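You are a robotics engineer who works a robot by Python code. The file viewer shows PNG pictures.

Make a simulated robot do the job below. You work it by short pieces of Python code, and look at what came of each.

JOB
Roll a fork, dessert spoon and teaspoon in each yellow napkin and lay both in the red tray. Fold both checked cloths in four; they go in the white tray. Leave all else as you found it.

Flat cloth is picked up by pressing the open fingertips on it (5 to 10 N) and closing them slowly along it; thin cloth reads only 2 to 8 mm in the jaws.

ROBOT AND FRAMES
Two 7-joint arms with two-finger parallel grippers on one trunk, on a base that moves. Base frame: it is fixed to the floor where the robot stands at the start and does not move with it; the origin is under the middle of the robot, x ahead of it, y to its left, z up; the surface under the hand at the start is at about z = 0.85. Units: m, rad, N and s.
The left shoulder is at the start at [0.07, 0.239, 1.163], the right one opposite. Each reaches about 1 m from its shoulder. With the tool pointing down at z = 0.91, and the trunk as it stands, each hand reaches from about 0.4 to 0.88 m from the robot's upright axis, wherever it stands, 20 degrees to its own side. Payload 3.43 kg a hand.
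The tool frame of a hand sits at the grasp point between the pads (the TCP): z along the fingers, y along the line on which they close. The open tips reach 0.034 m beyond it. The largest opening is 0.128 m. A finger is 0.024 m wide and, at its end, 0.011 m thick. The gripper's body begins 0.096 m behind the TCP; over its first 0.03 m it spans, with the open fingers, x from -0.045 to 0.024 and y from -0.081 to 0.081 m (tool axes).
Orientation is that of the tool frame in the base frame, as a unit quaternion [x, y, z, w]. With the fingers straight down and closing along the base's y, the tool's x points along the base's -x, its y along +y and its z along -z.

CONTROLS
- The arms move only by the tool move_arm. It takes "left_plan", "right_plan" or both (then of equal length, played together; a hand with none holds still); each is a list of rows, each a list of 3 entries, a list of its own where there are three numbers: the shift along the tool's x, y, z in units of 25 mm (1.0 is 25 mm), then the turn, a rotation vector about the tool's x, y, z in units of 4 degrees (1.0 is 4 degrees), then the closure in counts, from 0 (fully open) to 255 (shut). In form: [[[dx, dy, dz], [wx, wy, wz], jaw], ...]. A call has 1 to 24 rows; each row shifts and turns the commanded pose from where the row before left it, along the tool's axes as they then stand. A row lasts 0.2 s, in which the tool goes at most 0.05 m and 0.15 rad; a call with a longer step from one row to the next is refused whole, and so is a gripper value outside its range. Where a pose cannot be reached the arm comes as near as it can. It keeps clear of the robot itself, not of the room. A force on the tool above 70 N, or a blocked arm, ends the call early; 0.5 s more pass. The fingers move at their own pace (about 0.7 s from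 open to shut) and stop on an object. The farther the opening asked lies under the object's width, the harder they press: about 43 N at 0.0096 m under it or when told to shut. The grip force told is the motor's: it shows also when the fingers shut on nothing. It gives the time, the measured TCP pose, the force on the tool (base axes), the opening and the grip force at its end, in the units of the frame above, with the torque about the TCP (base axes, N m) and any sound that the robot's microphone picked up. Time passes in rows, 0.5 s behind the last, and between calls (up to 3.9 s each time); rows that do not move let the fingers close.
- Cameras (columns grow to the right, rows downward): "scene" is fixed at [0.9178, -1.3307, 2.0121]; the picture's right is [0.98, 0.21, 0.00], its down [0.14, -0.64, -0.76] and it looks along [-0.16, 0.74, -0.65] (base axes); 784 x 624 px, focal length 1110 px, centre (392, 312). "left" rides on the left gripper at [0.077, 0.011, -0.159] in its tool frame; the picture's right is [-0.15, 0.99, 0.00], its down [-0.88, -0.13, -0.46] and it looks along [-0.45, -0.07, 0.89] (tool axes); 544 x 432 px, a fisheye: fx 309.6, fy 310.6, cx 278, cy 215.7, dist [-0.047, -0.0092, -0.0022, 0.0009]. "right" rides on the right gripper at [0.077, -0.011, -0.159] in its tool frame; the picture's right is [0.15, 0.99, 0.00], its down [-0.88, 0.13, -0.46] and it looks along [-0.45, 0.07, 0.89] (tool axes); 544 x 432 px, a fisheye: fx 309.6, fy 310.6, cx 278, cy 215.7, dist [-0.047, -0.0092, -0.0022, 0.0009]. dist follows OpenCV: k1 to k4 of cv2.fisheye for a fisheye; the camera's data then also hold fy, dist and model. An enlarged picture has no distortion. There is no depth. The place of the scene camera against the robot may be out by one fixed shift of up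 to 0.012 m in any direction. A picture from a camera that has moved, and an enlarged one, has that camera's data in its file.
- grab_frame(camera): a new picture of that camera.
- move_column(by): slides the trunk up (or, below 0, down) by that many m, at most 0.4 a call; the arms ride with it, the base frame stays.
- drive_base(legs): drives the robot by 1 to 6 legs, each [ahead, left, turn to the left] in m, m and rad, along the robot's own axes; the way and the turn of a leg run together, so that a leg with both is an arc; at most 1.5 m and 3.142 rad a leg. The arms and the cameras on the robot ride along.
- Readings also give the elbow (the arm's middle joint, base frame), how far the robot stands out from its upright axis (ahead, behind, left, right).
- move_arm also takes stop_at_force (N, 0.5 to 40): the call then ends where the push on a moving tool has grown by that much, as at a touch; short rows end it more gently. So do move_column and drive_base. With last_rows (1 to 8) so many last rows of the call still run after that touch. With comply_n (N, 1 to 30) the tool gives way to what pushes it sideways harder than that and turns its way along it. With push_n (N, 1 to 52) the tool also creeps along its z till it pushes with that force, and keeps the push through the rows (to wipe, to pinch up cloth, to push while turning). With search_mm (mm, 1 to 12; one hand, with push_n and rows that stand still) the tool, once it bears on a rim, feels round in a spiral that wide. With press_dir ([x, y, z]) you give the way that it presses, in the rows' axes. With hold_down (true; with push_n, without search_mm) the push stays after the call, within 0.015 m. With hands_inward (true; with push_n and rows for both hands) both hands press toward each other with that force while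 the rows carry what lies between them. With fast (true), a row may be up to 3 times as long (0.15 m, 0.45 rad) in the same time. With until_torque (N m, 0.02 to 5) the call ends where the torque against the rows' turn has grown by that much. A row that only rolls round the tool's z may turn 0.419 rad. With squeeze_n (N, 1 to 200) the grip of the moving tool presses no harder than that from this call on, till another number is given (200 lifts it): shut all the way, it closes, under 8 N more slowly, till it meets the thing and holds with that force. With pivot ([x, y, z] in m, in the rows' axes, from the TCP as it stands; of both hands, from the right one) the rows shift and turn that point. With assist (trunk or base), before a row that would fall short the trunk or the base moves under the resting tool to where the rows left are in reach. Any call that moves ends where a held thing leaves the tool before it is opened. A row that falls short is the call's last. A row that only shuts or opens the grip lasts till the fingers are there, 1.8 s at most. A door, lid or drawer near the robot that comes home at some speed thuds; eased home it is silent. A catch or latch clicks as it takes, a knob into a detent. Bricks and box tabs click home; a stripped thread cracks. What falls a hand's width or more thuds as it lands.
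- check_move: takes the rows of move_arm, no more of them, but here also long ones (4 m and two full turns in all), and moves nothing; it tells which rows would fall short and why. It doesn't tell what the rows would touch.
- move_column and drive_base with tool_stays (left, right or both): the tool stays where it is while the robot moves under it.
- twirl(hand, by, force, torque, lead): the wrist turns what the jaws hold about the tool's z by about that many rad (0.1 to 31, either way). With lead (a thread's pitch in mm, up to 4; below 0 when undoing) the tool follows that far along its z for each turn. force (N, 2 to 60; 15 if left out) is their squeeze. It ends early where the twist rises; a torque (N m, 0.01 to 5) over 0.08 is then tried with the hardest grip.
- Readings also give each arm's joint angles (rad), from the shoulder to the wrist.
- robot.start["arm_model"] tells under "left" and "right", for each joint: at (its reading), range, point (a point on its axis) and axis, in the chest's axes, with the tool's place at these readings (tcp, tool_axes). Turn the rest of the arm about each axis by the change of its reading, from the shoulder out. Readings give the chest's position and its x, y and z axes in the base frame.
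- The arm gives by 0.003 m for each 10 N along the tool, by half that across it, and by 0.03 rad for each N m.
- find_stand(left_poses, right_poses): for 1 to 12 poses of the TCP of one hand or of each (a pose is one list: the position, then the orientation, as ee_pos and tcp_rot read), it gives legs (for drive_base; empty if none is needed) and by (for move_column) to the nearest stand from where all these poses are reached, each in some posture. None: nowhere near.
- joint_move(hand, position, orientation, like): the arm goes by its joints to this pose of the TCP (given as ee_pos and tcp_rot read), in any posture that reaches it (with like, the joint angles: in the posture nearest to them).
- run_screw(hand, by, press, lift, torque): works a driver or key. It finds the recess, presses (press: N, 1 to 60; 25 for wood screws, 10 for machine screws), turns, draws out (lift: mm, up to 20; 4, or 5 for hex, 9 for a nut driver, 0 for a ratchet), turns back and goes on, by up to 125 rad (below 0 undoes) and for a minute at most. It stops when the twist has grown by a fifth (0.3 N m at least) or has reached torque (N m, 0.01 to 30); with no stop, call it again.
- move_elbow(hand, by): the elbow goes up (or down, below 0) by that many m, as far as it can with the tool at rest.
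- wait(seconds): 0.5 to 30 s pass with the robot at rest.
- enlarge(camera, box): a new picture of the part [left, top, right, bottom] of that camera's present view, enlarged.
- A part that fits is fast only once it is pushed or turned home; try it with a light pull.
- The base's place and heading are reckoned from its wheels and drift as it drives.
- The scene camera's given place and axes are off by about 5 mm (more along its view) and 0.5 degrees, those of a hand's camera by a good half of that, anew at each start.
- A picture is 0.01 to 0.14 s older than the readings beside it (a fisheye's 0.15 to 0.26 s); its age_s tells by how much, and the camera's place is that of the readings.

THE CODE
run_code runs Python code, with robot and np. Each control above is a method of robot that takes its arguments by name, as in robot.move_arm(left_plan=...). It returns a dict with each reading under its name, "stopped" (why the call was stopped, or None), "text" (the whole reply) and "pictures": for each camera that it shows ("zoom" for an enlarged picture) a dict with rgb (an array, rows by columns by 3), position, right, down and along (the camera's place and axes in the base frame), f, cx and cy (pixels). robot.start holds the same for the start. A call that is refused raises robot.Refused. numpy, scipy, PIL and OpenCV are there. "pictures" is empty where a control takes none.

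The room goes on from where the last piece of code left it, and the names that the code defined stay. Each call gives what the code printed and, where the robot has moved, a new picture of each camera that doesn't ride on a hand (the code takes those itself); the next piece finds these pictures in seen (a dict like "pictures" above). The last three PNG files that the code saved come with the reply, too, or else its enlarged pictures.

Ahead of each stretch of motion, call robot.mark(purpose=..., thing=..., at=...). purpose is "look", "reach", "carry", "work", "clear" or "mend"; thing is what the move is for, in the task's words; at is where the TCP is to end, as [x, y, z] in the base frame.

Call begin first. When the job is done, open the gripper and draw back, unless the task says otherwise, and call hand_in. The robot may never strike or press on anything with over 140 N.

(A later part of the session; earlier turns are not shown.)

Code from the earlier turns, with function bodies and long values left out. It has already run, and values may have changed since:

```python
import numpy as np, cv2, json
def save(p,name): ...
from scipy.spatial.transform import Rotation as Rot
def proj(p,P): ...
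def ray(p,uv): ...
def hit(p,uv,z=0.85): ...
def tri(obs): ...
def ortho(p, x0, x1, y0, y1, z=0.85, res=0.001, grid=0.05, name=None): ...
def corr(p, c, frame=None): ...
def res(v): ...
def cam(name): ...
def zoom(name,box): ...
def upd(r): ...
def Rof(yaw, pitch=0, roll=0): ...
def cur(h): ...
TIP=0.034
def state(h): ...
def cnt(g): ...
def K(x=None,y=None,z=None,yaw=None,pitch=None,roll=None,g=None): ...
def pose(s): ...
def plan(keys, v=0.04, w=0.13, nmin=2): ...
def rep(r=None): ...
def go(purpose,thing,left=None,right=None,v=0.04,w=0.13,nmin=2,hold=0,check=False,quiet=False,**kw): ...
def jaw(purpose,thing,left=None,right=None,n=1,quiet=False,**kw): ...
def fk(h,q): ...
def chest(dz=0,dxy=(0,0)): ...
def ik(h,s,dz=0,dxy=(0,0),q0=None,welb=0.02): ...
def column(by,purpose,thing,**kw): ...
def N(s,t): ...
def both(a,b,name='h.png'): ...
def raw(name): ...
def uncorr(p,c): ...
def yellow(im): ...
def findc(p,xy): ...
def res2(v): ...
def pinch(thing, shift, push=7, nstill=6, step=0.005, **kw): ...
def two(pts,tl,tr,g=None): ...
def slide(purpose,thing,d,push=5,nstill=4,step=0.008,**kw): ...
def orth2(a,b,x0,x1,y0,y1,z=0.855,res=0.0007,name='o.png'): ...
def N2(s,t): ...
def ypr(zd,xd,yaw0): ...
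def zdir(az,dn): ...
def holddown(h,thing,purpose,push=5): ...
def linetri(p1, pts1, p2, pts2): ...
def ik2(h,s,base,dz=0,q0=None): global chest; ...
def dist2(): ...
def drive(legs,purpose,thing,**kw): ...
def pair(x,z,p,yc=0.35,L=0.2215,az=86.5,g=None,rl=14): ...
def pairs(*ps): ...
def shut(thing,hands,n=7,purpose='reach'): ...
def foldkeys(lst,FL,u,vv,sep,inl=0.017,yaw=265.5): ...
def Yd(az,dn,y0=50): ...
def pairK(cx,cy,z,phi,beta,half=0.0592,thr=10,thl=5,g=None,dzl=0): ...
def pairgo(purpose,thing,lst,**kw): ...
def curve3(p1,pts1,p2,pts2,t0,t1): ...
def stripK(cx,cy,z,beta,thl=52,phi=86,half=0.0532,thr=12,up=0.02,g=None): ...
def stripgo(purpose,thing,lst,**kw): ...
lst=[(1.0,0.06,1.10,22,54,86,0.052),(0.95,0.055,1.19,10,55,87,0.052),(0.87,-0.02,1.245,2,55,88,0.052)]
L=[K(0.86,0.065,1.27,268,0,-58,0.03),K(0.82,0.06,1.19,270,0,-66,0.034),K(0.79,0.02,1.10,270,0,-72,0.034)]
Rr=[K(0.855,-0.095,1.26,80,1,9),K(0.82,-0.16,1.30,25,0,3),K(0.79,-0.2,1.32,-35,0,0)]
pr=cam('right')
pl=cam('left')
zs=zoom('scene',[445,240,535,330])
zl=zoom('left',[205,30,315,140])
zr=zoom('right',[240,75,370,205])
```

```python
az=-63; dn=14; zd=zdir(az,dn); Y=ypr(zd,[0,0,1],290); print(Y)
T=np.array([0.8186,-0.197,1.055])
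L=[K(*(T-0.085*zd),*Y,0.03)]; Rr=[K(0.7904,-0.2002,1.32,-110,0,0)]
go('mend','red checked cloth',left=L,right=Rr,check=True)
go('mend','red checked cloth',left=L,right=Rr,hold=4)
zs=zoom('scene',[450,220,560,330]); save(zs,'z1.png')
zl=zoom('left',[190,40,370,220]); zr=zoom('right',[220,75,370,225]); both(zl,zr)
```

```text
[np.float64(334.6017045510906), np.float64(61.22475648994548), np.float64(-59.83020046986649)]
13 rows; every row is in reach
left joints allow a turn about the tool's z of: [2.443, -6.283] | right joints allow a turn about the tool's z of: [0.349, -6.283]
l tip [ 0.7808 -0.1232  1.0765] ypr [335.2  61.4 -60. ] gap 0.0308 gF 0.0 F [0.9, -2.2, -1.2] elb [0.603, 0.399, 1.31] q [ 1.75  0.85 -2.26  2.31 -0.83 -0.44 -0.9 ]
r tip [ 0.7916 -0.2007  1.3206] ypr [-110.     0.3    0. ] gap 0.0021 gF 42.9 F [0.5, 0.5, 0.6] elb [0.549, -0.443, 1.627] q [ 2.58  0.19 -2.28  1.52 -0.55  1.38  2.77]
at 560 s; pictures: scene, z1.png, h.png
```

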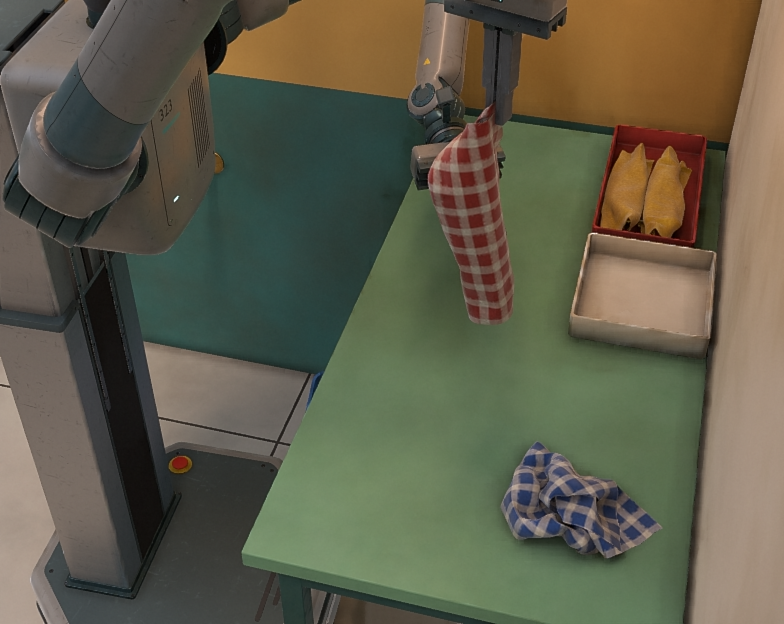

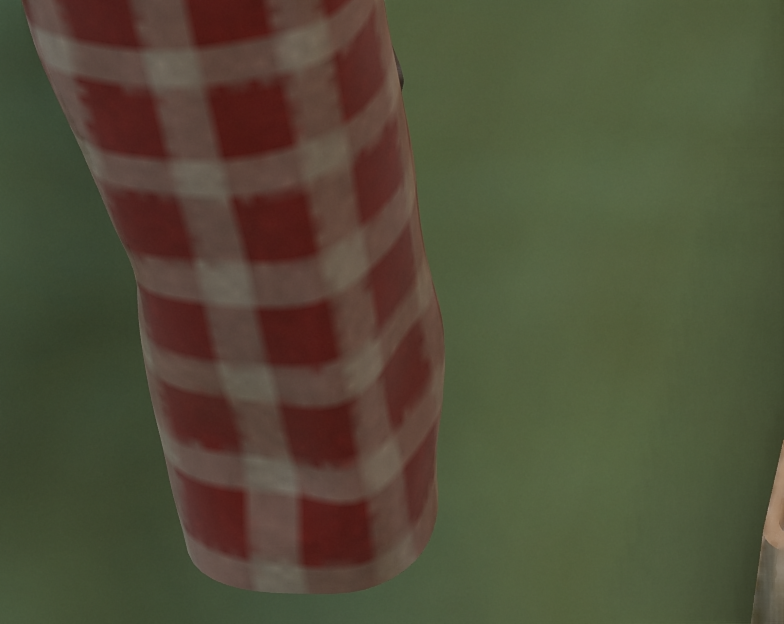

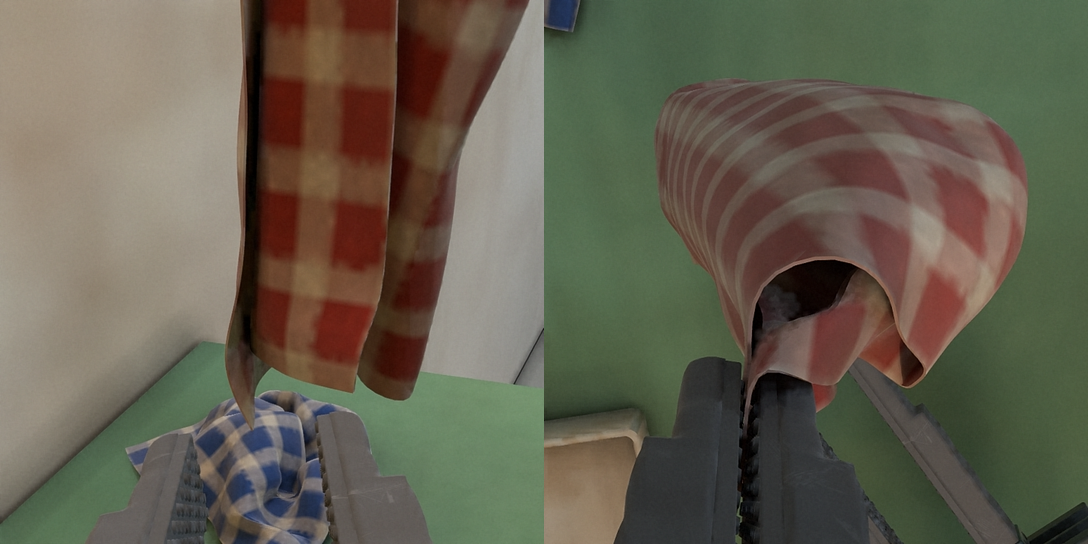

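```python
c0=np.array([0.7904,-0.2002,0]); c1=np.array([0.7916,-0.2007,0.0003]); Rz=Rot.from_euler('z',-75.1,degrees=True)
for nm,X in [('BL',[0.7749,-0.1761,1.0415]),('BL2',[0.795,-0.1713,1.0397]),('BR',[0.7645,-0.215,1.0647])]:
    X2=c1+Rz.apply(np.array(X)-c0); print(nm,np.round(X2,4),np.round(proj(zl,X2)))
BLp=c1+Rz.apply(np.array([0.7749,-0.1761,1.0415])-c0)
hd=zdir(az,0); lat=np.array([-hd[1],hd[0],0])
def atdepth(p,uv,X0,dd):
    o,d=ray(p,uv); t=((X0-o)@hd+dd)/(d@hd); X=o+d*t; return np.round(X,4),'lat',round((X-X0)@lat,4)
print(atdepth(zl,(252,428),BLp,0),atdepth(zl,(241,340),BLp,0),atdepth(zl,(226,355),BLp,0.025))
for dd in (0.005,0.015,0.025): print(dd,atdepth(zl,(268,366),BLp,dd),atdepth(zl,(310,383),BLp,dd-0.005))
print('tip lat',(state('left')[:3]-BLp)@lat)
```

```text
BL [ 0.8109 -0.1795  1.0418] [269. 436.]
BL2 [ 0.8207 -0.1977  1.04  ] [267. 409.]
BR [ 0.7706 -0.1795  1.065 ] [375. 392.]
(array([ 0.8159, -0.177 ,  1.0459]), 'lat', np.float64(0.0056)) (array([ 0.8147, -0.1776,  1.0798]), 'lat', np.float64(0.0043)) (array([ 0.8331, -0.1963,  1.0622]), 'lat', np.float64(0.0122))
0.005 (array([ 0.8105, -0.1853,  1.0664]), 'lat', np.float64(-0.003)) (array([ 0.7964, -0.1869,  1.0607]), 'lat', np.float64(-0.0163))
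0.015 (array([ 0.8154, -0.1941,  1.0609]), 'lat', np.float64(-0.0026)) (array([ 0.8007, -0.1959,  1.0548]), 'lat', np.float64(-0.0165))
0.025 (array([ 0.8202, -0.2028,  1.0555]), 'lat', np.float64(-0.0023)) (array([ 0.8051, -0.2049,  1.049 ]), 'lat', np.float64(-0.0167))
tip lat -0.001212980449901553
at 560 s; pictures: none, as the robot has not moved
```

```python
T=BLp+0.022*hd+0.004*lat; T[2]=1.045
go('mend','red checked cloth',left=[K(*(T-0.045*zd),g=0.024),K(*T,g=0.024)],v=0.018,hold=1,quiet=True)
zl=zoom('left',[200,100,350,250]); zr=zoom('right',[240,100,360,220]); both(zl,zr)
zs=zoom('scene',[450,220,560,330]); save(zs,'z1.png')
```

```text
at 562 s; pictures: scene, h.png, z1.png
```

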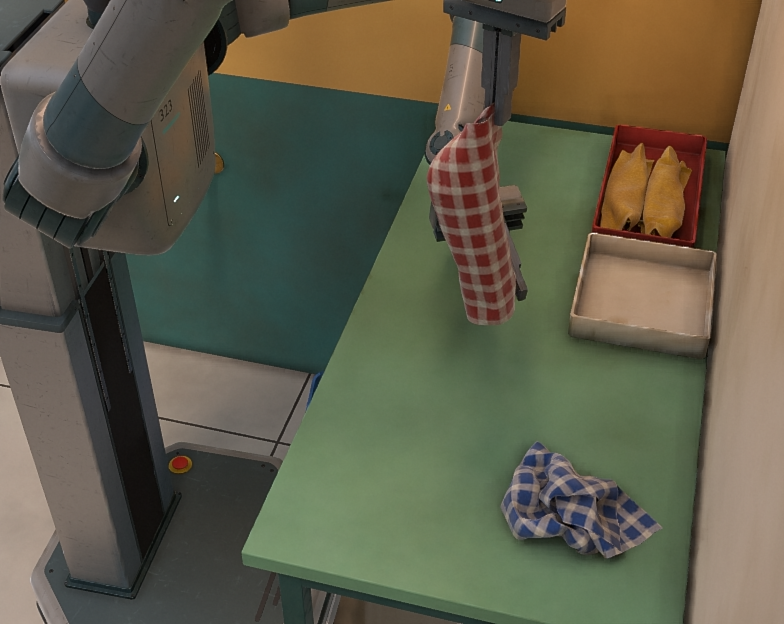

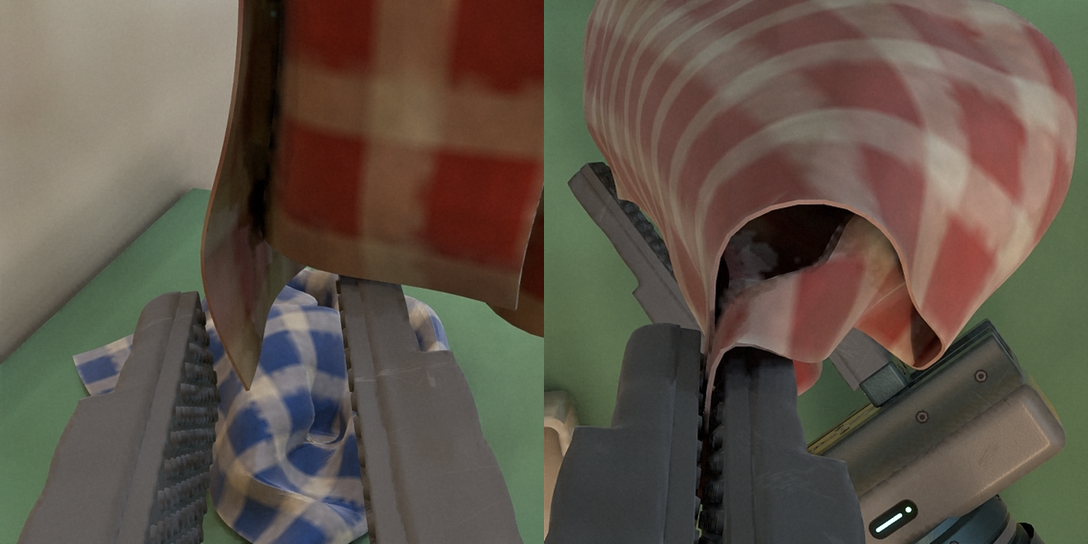

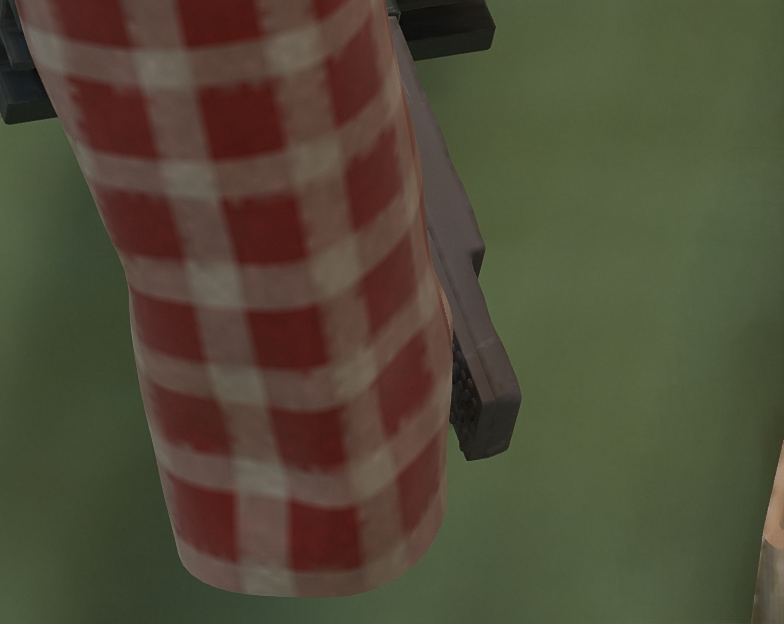

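```python
p,R=cur('left'); tp=p+TIP*R[:,2]
print('expected px',proj(zl,BLp+0.004*lat))
o,d=ray(zl,(250,390))
for zz in (1.036,1.042,1.048,1.054):
    X=o+d*(zz-o[2])/d[2]; print(np.round(X,4),'tool',np.round(R.T@(X-tp),4))
for dx in(-0.012,0,0.012): print(dx,np.round(proj(zl,tp+dx*R[:,0])))
```

```text
expected px [286.02881917 414.80108181]
[ 0.8283 -0.1885  1.036 ] tool [-0.0104 -0.0084 -0.004 ]
[ 0.8242 -0.1822  1.042 ] tool [-0.0064 -0.0075 -0.0128]
[ 0.82   -0.1758  1.048 ] tool [-0.0023 -0.0066 -0.0215]
[ 0.8158 -0.1695  1.054 ] tool [ 0.0017 -0.0057 -0.0303]
-0.012 [293. 383.]
0 [284. 329.]
0.012 [275. 272.]
at 562 s; pictures: none, as the robot has not moved
```

```python
go('mend','red checked cloth',left=[K(*(T+0.003*zd+0.003*lat),g=0.0)],nmin=3,hold=3)
L=[K(0.81,-0.13,1.10,*ypr(zdir(-72,30),[0,0,1],300)),K(0.80,-0.06,1.20,*ypr(zdir(-82,52),[0,0,1],280)),K(0.80,-0.04,1.275,270,0,-15)]
Rr=[K(0.79,-0.22,1.315,-85,0,0),K(0.79,-0.245,1.30,-45,0,2),K(0.79,-0.265,1.27,-5,0,6)]
go('mend','red checked cloth',left=L,right=Rr,check=True)
go('mend','red checked cloth',left=L,right=Rr)
pr=cam('right'); pl=cam('left'); both(pl,pr)
```

```text
left joints allow a turn about the tool's z of: [2.443, -6.283]
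l tip [ 0.8292 -0.1984  1.0445] ypr [335.3  61.8 -60.2] gap 0.0017 gF 42.9 F [0.7, -2.4, -1.2] elb [0.668, 0.32, 1.289] q [ 1.66  0.62 -2.21  2.12 -0.79 -0.51 -0.88]
r tip [ 0.791  -0.2009  1.3198] ypr [-110.     0.3    0. ] gap 0.0021 gF 42.9 F [0.2, 0.2, 1.0] elb [0.549, -0.443, 1.628] q [ 2.59  0.19 -2.28  1.53 -0.55  1.38  2.77]
19 rows; every row is in reach
left joints allow a turn about the tool's z of: [2.618, -4.014] | right joints allow a turn about the tool's z of: [2.269, -4.363]
l tip [ 0.8006 -0.0416  1.2758] ypr [ 2.70e+02 -2.00e-01 -1.49e+01] gap 0.0017 gF 42.4 F [-0.2, -0.8, -0.3] elb [0.567, 0.276, 1.563] q [ 2.44  0.5  -2.17  1.69 -0.67  1.24 -0.71]
r tip [ 0.7894 -0.2647  1.2707] ypr [-5.  -0.3  6.1] gap 0.0021 gF 43.2 F [-0.1, -0.3, 1.5] elb [0.602, -0.578, 1.524] q [ 2.3   0.53 -1.9   1.71 -0.91  1.48  1.16]
at 569 s; pictures: scene, h.png
```

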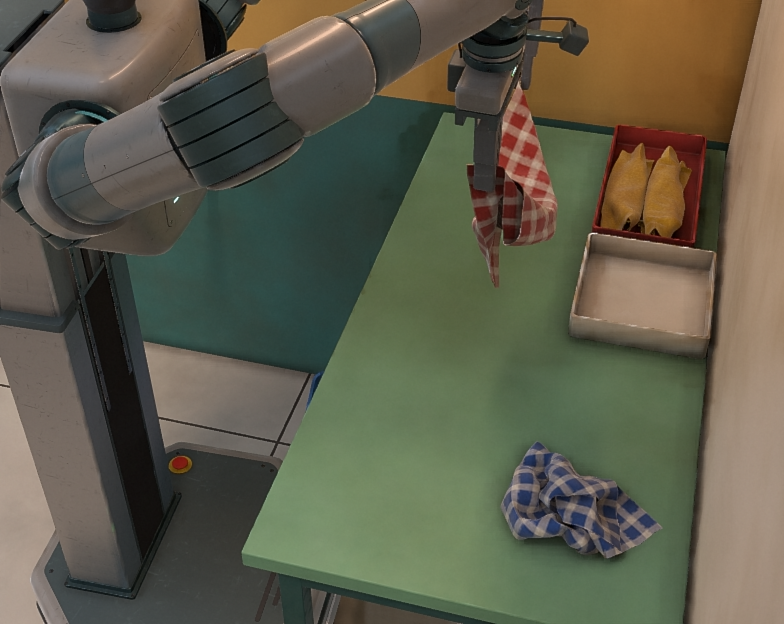

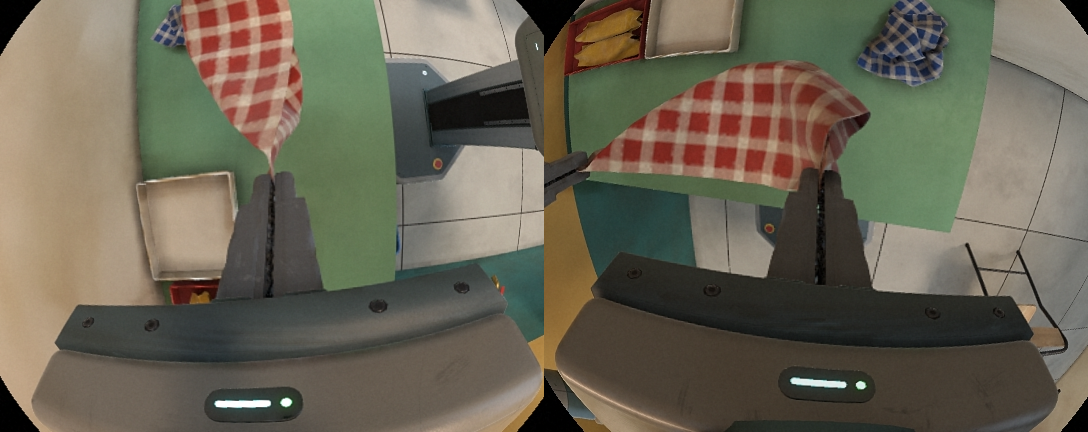

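```python
go('mend','red checked cloth',right=[K(g=0.024)],nmin=2,quiet=True)
Rr=[K(0.79,-0.29,1.29,10,0,14,0.03),K(0.79,-0.32,1.19,55,0,42,0.032),K(0.79,-0.28,1.10,90,0,72,0.032)]
L=[K(0.80,-0.045,1.29,270,0,-10),K(0.80,-0.06,1.315,270,0,-3),K(0.80,-0.07,1.325,270,0,0)]
go('mend','red checked cloth',left=L,right=Rr,hold=5)
pr=cam('right'); pl=cam('left'); both(pl,pr)
zs=zoom('scene',[410,60,640,310]); save(zs,'z1.png')
```

```text
left joints allow a turn about the tool's z of: [2.618, -3.84] | right joints allow a turn about the tool's z of: [5.061, -2.094]
l tip [ 0.7994 -0.0688  1.3248] ypr [270.2  -0.    0. ] gap 0.0017 gF 43.1 F [-0.5, -0.2, 0.0] elb [0.566, 0.183, 1.606] q [ 2.51  0.28 -2.17  1.51 -0.66  1.46 -0.68]
r tip [ 0.791  -0.2793  1.1002] ypr [89.6  0.4 71.9] gap 0.0321 gF 0.0 F [-0.4, -1.2, 2.0] elb [0.5261, -0.75, 1.207] q [ 1.23  1.08 -1.36  1.88 -0.58  0.81 -1.33]
at 578 s; pictures: scene, h.png, z1.png
```

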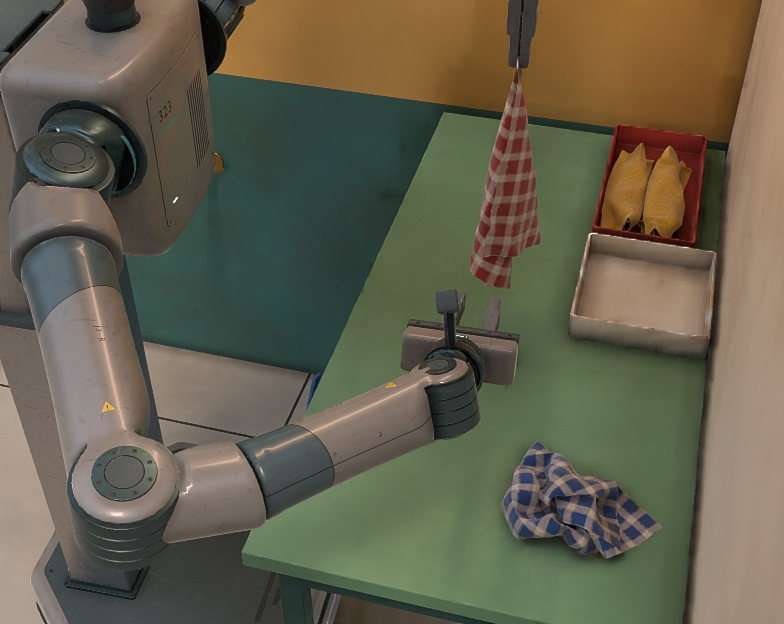

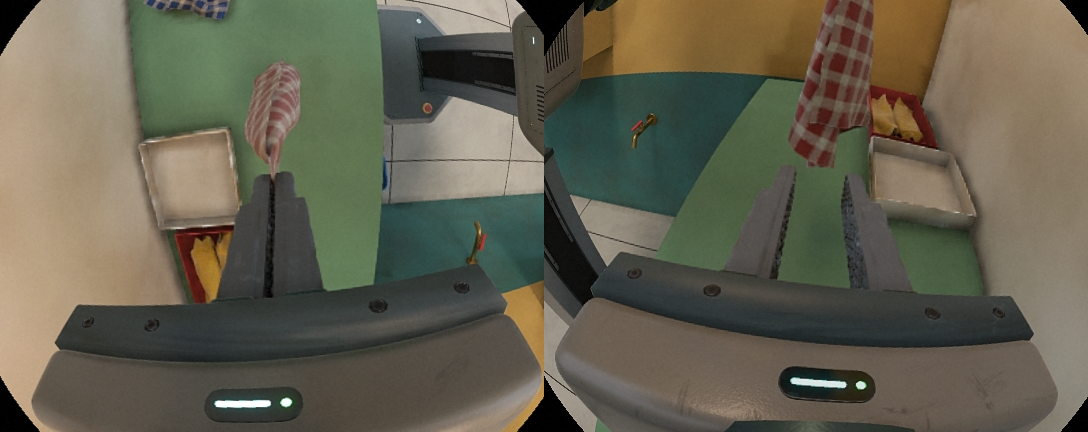

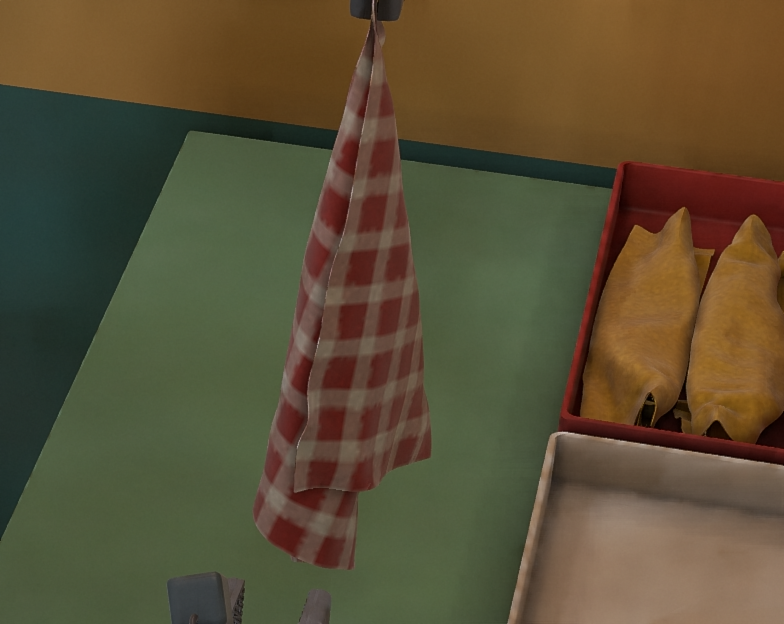

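```python
zs=zoom('scene',[455,205,555,305]); save(zs,'z1.png')
zr=zoom('right',[225,55,345,175]); zl=zoom('left',[215,50,335,170]); both(zl,zr)
```

```text
at 578 s; pictures: z1.png, h.png
```

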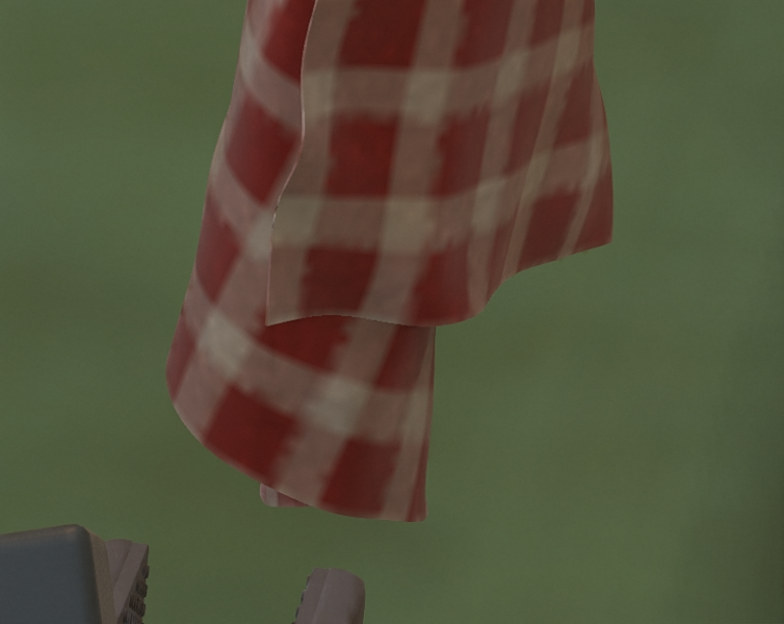

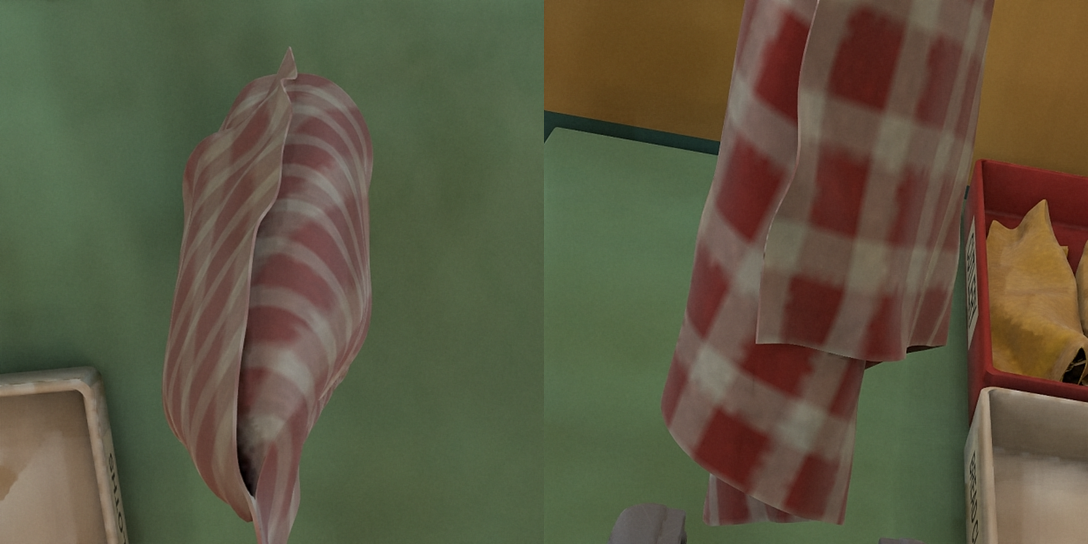

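```python
Cn,e_=tri([(zs,(267,325)),(zr,(212,343)),(zl,(290,46))]); print(Cn,e_)
print('lower',curve3(zr,[(250,344),(290,353),(325,359),(355,361)],zl,[(290,46),(280,66),(268,82),(245,100),(228,120),(215,135),(195,155)],0.33,0.5))
print('edge',curve3(zr,[(217,285),(226,228),(253,160),(256,90)],zl,[(290,46),(297,70),(297,78),(283,82),(291,105),(283,160),(278,195),(255,235)],0.3,0.5))
print('stripe x',tri([(zs,(405,222)),(zr,(328,262))]))
print('behind',tri([(zs,(225,345)),(zr,(172,378))]),tri([(zs,(340,402)),(zr,(270,428))]))
```

```text
[ 0.78420645 -0.16701373  1.08397804] [np.float64(0.0008381288468736024), np.float64(0.0008083851314941828), np.float64(0.0008976245772216071)]
lower [[ 0.7949 -0.1497  1.0766 20.0134]
 [ 0.8059 -0.1498  1.0757  0.3667]
 [ 0.8163 -0.1423  1.0714  0.1171]
 [ 0.8249 -0.1402  1.071  14.2809]]
edge [[ 0.7841 -0.1573  1.0953  0.3948]
 [ 0.7845 -0.1567  1.1098  0.2131]
 [ 0.7891 -0.1387  1.1199  0.051 ]
 [ 0.7874 -0.1445  1.1379  0.0166]]
stripe x (array([ 0.81112309, -0.14991964,  1.10219954]), [np.float64(7.136843691140229e-05), np.float64(7.136843691147138e-05)])
behind (array([ 0.77495647, -0.15624403,  1.06733197]), [np.float64(0.0004911626445095543), np.float64(0.0004911626445096318)]) (array([ 0.80214718, -0.16739957,  1.06386277]), [np.float64(0.0009601467778404414), np.float64(0.000960146777840459)])
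at 578 s; pictures: none, as the robot has not moved
```

```python
L=[K(0.765,-0.07,1.325,325,0,0)]; Rr=[K(0.835,-0.215,1.118,90,0,70,0.028)]
go('mend','red checked cloth',left=L,right=Rr,hold=5,w=0.11)
zs=zoom('scene',[480,190,590,300]); save(zs,'z1.png')
zr=zoom('right',[190,40,370,220]); zl=zoom('left',[205,20,355,170]); both(zl,zr)
```

```text
left joints allow a turn about the tool's z of: [3.665, -2.967] | right joints allow a turn about the tool's z of: [5.236, -2.094]
l tip [ 0.7648 -0.0696  1.3243] ypr [3.248e+02 1.000e-01 2.000e-01] gap 0.0015 gF 43.1 F [0.2, 0.2, 0.0] elb [0.551, 0.198, 1.613] q [ 2.55  0.31 -2.13  1.62 -0.67  1.44  0.36]
r tip [ 0.8344 -0.215   1.1184] ypr [90.7 -0.6 70.2] gap 0.0291 gF 0.1 F [-0.7, -1.0, 1.8] elb [0.589, -0.705, 1.215] q [ 1.33  0.91 -1.41  1.79 -0.66  0.78 -1.19]
at 581 s; pictures: scene, z1.png, h.png
```

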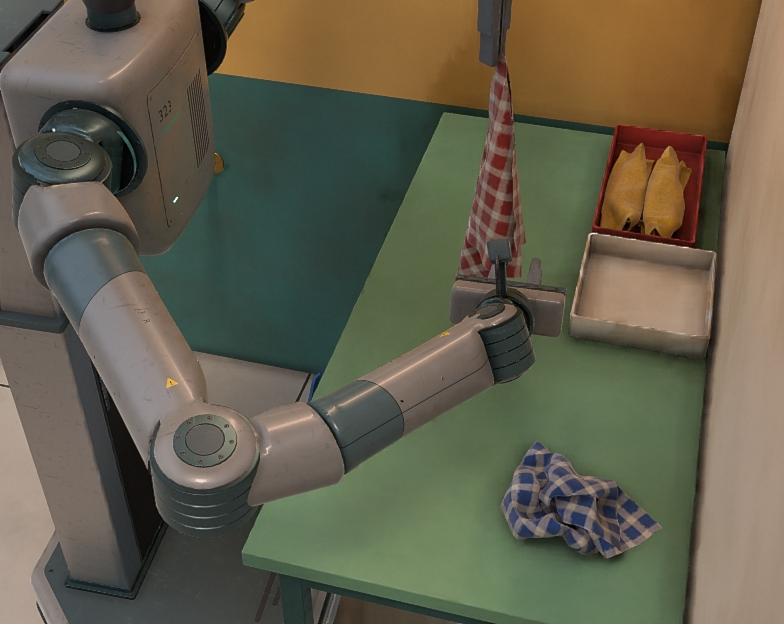

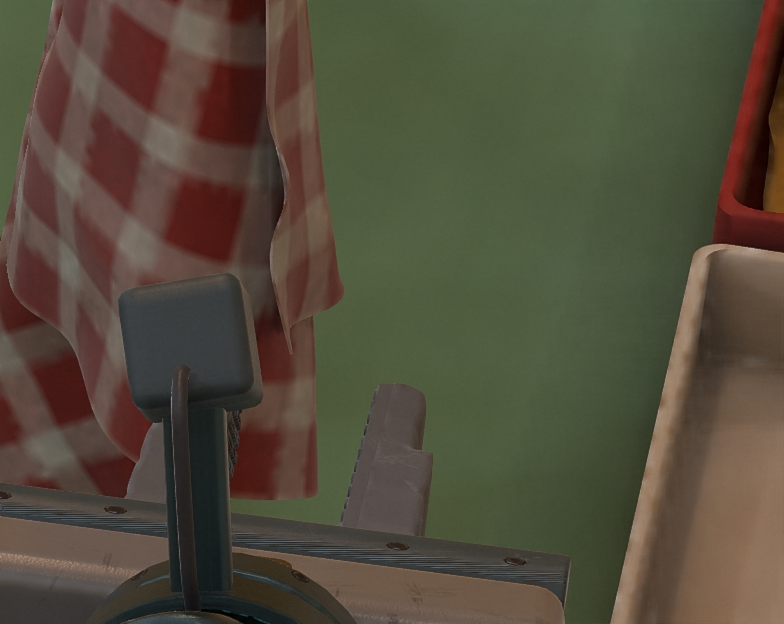

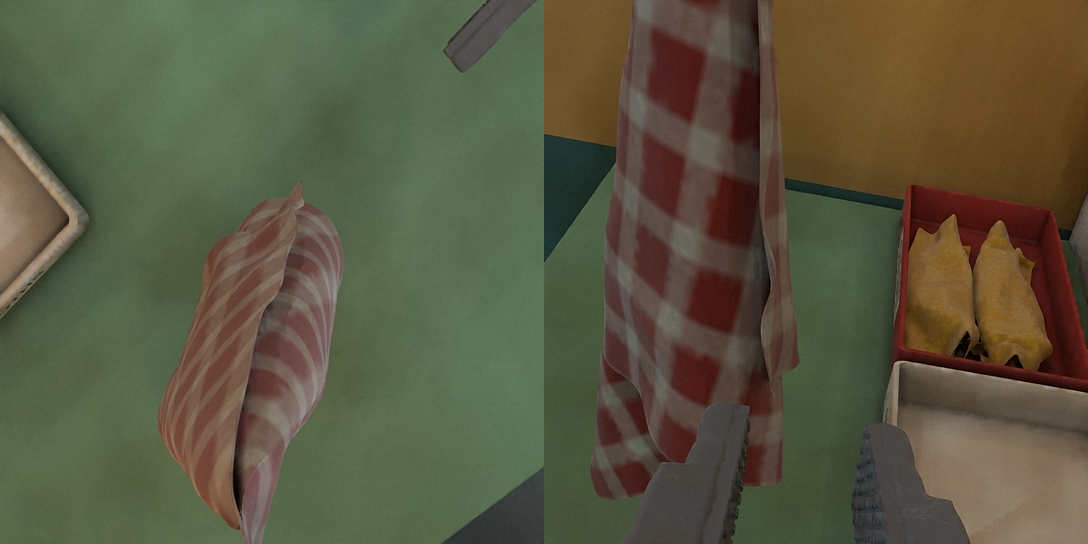

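```python
print(tri([(zs,(291,354)),(zr,(228,393)),(zl,(301,183))]))
print(tri([(zs,(271,255)),(zr,(217,320)),(zl,(303,202))]))
print(tri([(zs,(343,293)),(zr,(255,362))]))
zr2=zoom('right',[190,40,370,220]); zl2=zoom('left',[205,20,355,170]); both(zl2,zr2)
```

```text
(array([ 0.82471052, -0.14732183,  1.08443908]), [np.float64(0.00192457091615806), np.float64(0.0016124590618882184), np.float64(0.0012294540033364076)])
(array([ 0.81819306, -0.14218811,  1.10956937]), [np.float64(0.002025613692679527), np.float64(0.0018711866034068056), np.float64(0.00046172604724962324)])
(array([ 0.83403275, -0.10812373,  1.07328621]), [np.float64(0.0005522131807227827), np.float64(0.0005522131807225776)])
at 581 s; pictures: h.png
```

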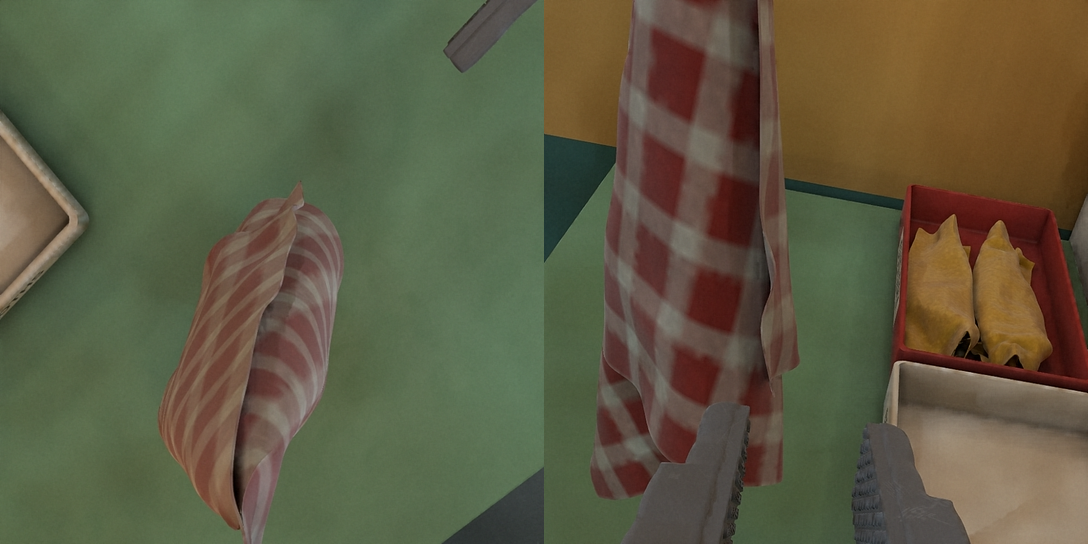

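```python
az=76; dn=17; zd=zdir(az,dn); Y=ypr(zd,[0,0,1],60); print(Y)
T=np.array([0.8295,-0.127,1.091])
go('mend','red checked cloth',right=[K(*(T-0.05*zd),*Y,0.024),K(*T,*Y,0.024)],v=0.018,hold=1,quiet=True)
zr2=zoom('right',[200,90,360,250]); zl2=zoom('left',[215,30,355,170]); both(zl2,zr2)
```

```text
[np.float64(49.54320253035745), np.float64(38.35424676064098), np.float64(68.10955115390668)]
at 585 s; pictures: scene, h.png
```

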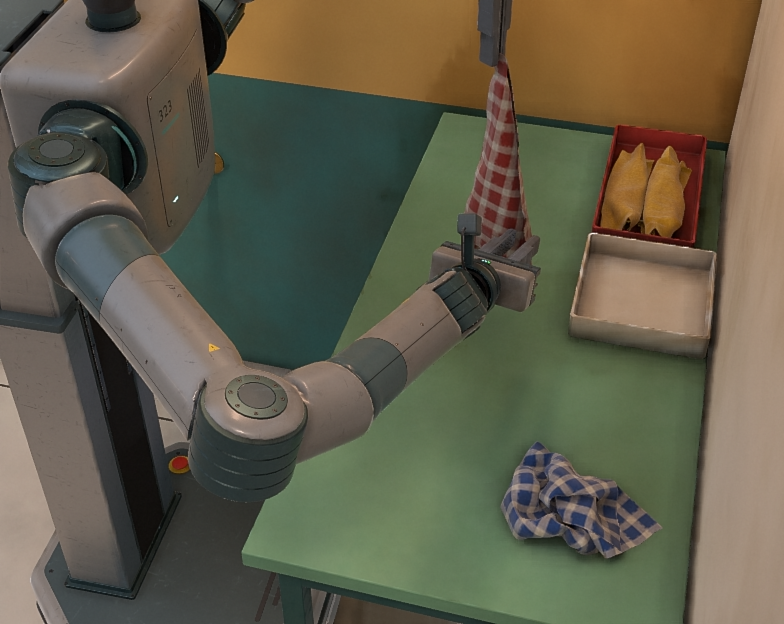

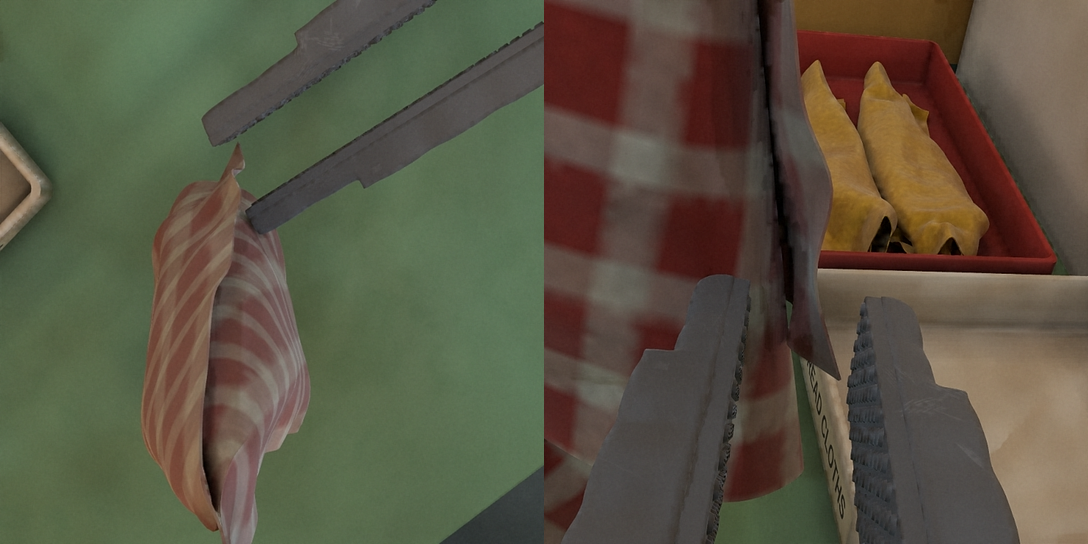

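```python
p,R=cur('right'); tp=p+TIP*R[:,2]
for a,b in [((294,380),(238,143)),((287,185),(244,165)),((272,285),(234,175))]:
    X,e_=tri([(zr2,a),(zl2,b)]); print(np.round(X,4),np.round(e_,4),'tool',np.round(R.T@(X-tp),4))
print(np.round(R,2))
```

```text
[ 0.8381 -0.1351  1.0859] [0.0004 0.0004] tool [-0.0062  0.0095 -0.004 ]
[ 0.8302 -0.1308  1.1309] [0.0005 0.0005] tool [ 0.0375  0.0009 -0.015 ]
[ 0.8315 -0.1264  1.1049] [0.0011 0.0011] tool [ 0.014  0.001 -0.003]
[[ 0.07  0.97  0.23]
 [ 0.28 -0.24  0.93]
 [ 0.96  0.   -0.29]]
at 585 s; pictures: none, as the robot has not moved
```

```python
P=tp-0.006*R[:,2]+0.018*R[:,0]+0.001*R[:,1]; P2=tp+0.034*R[:,0]+0.002*R[:,1]+0.002*R[:,2]
go('mend','red checked cloth',right=[K(*P),K(*P2)],v=0.012,hold=1,quiet=True)
zr2=zoom('right',[200,110,360,270]); zl2=zoom('left',[215,30,355,170]); both(zl2,zr2)
```

```text
at 587 s; pictures: scene, h.png
```

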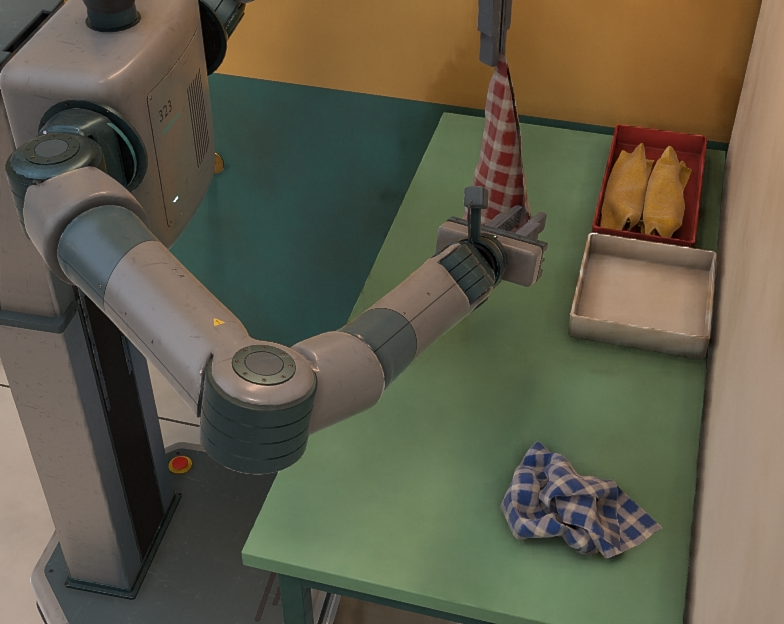

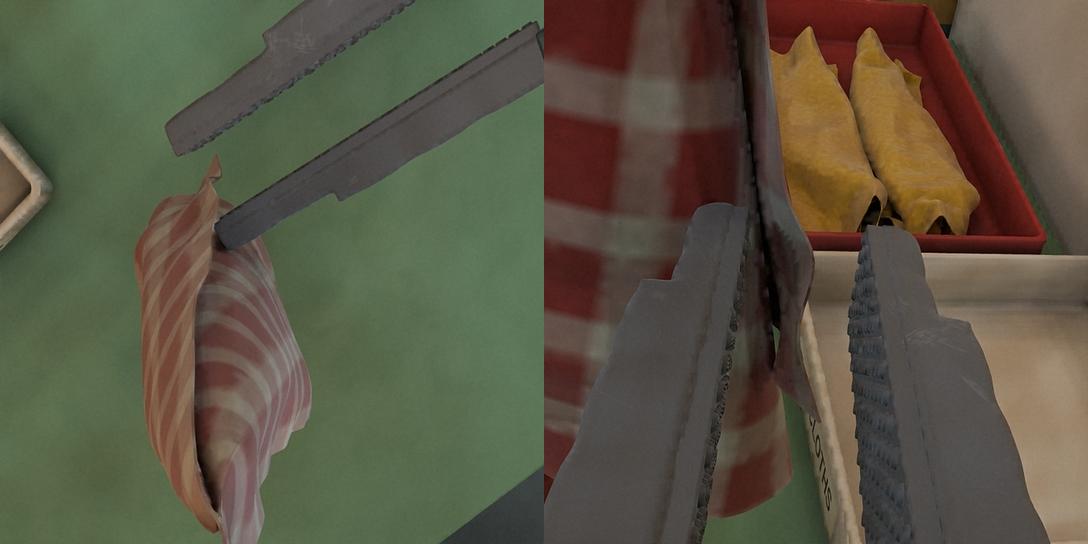

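```python
p,R=cur('right'); tp=p+TIP*R[:,2]
for a,b in [((274,420),(216,154)),((269,260),(221,176)),((255,335),(210,181))]:
    X,e_=tri([(zr2,a),(zl2,b)]); print(np.round(X,4),np.round(e_,4),'tool',np.round(R.T@(X-tp),4))
E=curve3(zr2,[(269,260),(255,222),(240,180),(235,120)],zl2,[(221,176),(210,181),(217,195),(214,230),(211,265),(196,300),(194,350)],0.12,0.3)
for X in E: print(X,np.round(R.T@(X[:3]-tp),4))
```

```text
[ 0.8418 -0.1264  1.086 ] [0.0009 0.0009] tool [-0.0372  0.0095  0.003 ]
[ 0.8342 -0.1228  1.131 ] [0.0014 0.0014] tool [ 0.0063  0.0013 -0.0085]
[ 0.8361 -0.1183  1.1058] [0.001 0.001] tool [-0.0164  0.0021  0.0034]
[ 0.837  -0.1188  1.1273  7.8466] [ 0.0041  0.0031 -0.0031]
[ 0.8329 -0.118   1.1366  0.3757] [ 0.0129 -0.001  -0.006 ]
[ 0.8289 -0.1171  1.1459  0.0211] [ 0.0218 -0.0051 -0.0088]
[ 0.8268 -0.115   1.1578  0.3246] [ 0.0336 -0.0076 -0.0108]
at 587 s; pictures: none, as the robot has not moved
```

```python
P=tp+0.028*R[:,1]-0.003*R[:,2]
go('mend','red checked cloth',right=[K(*P)],v=0.008,hold=2,quiet=True)
zr2=zoom('right',[200,110,360,270]); zl2=zoom('left',[205,10,365,170]); both(zl2,zr2)
```

```text
at 589 s; pictures: scene, h.png
```

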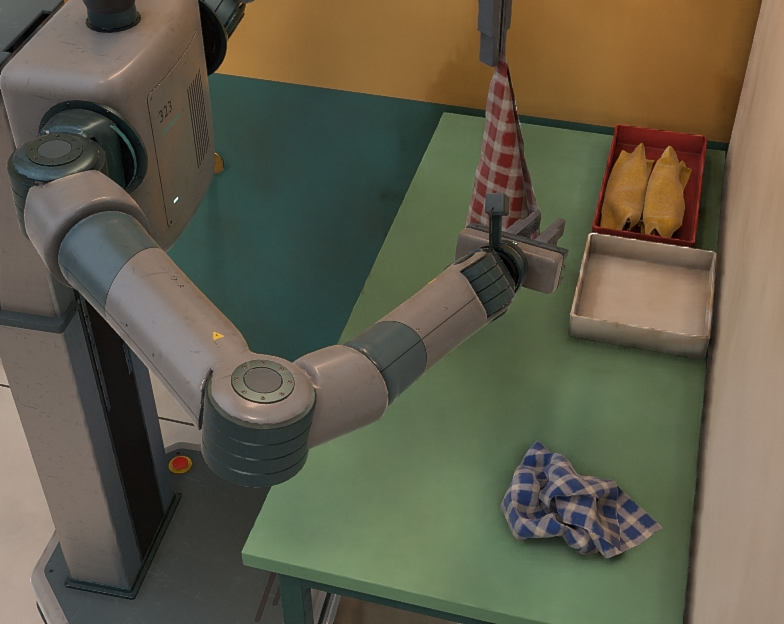

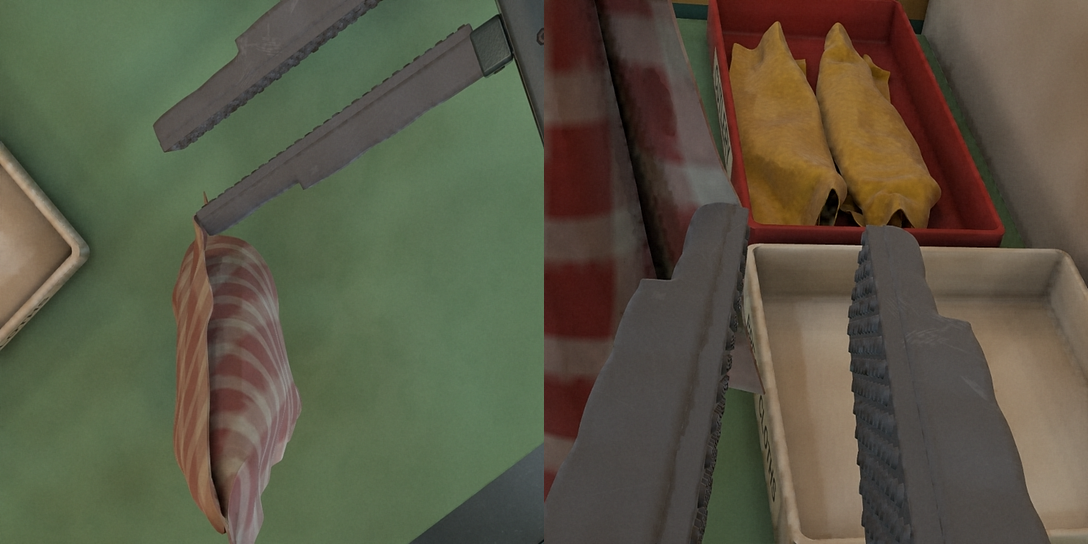

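```python
p,R=cur('right'); tp=p+TIP*R[:,2]
X,e_=tri([(zr2,(218,392)),(zl2,(204,191))]); print(np.round(X,4),np.round(e_,4),'tool',np.round(R.T@(X-tp),4))
E=curve3(zr2,[(197,205),(170,140),(148,70),(128,5)],zl2,[(204,191),(206,205),(194,216),(205,235),(205,270),(210,310),(206,350),(209,420)],0.12,0.3)
for X in E: print(X,np.round(R.T@(X[:3]-tp),4))
print('inner tip',tp-0.012*R[:,1])
for uv in [(204,191),(196,235),(180,262),(173,295)]: print(uv,np.round(hit(zl2,uv,1.08),4))
for uv in [(215,235),(245,240),(268,262)]: print('body',uv,np.round(hit(zl2,uv,1.065),4))
```

```text
[ 0.8568 -0.1282  1.0886] [0.0002 0.0002] tool [-0.0348 -0.003   0.0071]
[ 0.8493 -0.1183  1.135   0.0752] [ 0.0118 -0.0125  0.0011]
[ 0.8427 -0.1174  1.1498  0.0758] [ 0.0258 -0.019  -0.0039]
[ 0.8378 -0.1155  1.1635  0.3057] [ 0.0391 -0.0242 -0.0073]
[ 0.834  -0.1123  1.1744  0.0766] [ 0.0502 -0.0286 -0.0084]
inner tip [ 0.84872957 -0.12277147  1.12401521]
(204, 191) [ 0.8573 -0.1283  1.08  ]
(196, 235) [ 0.8469 -0.1123  1.08  ]
(180, 262) [ 0.844  -0.0982  1.08  ]
(173, 295) [ 0.8361 -0.085   1.08  ]
body (215, 235) [ 0.8411 -0.1189  1.065 ]
body (245, 240) [ 0.8291 -0.1284  1.065 ]
body (268, 262) [ 0.8137 -0.1301  1.065 ]
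at 589 s; pictures: none, as the robot has not moved
```

```python
def innerK(A,az,dn,g=0.024):
    zd=zdir(az,dn); yv=np.array([np.sin(np.radians(az)),-np.cos(np.radians(az)),0])
    return K(*(np.array(A)+g/2*yv),*ypr(zd,[0,0,1],90),g)
Rr=[innerK((0.8490,-0.1195,1.123),92,19),innerK((0.8475,-0.109,1.118),108,21),innerK((0.841,-0.091,1.100),112,21)]
print(np.round([k[3:6] for k in Rr]))
go('mend','red checked cloth',right=Rr,v=0.015,hold=2,quiet=True)
zr2=zoom('right',[200,110,360,270]); zl2=zoom('left',[190,20,350,180]); both(zl2,zr2)
```

```text
[[ 96.  -6.  71.]
 [132. -39.  63.]
 [138. -44.  60.]]
at 594 s; pictures: scene, h.png
```

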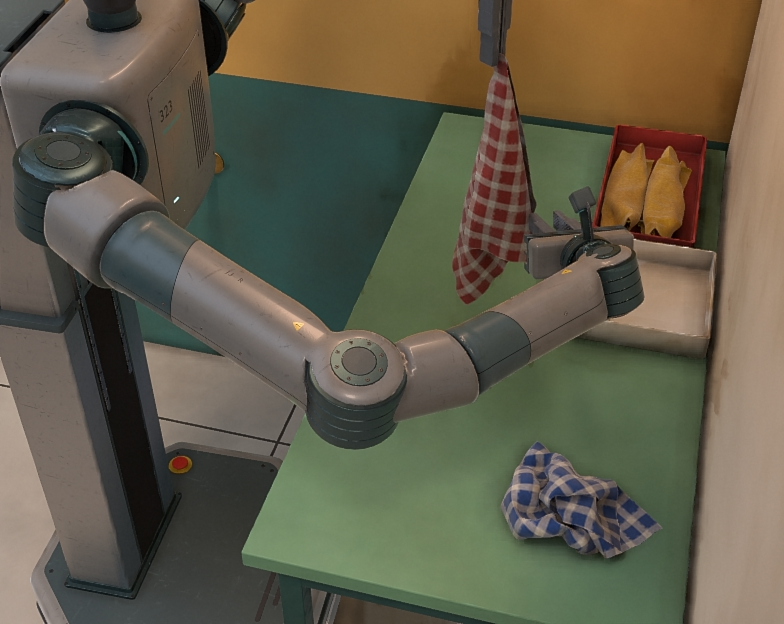

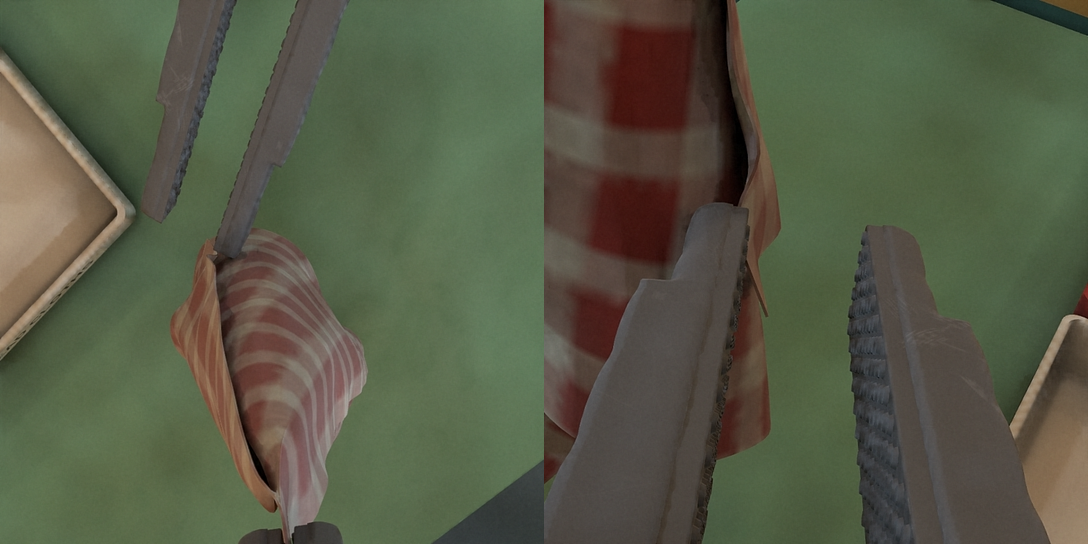

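```python
p,R=cur('right'); tp=p+TIP*R[:,2]
P=tp-0.014*R[:,0]-0.005*R[:,1]-0.004*R[:,2]
go('mend','red checked cloth',right=[K(*P)],v=0.01,hold=3,quiet=True)
zr2=zoom('right',[200,110,360,270]); zl2=zoom('left',[190,20,350,180]); both(zl2,zr2)
```

```text
at 595 s; pictures: scene, h.png
```

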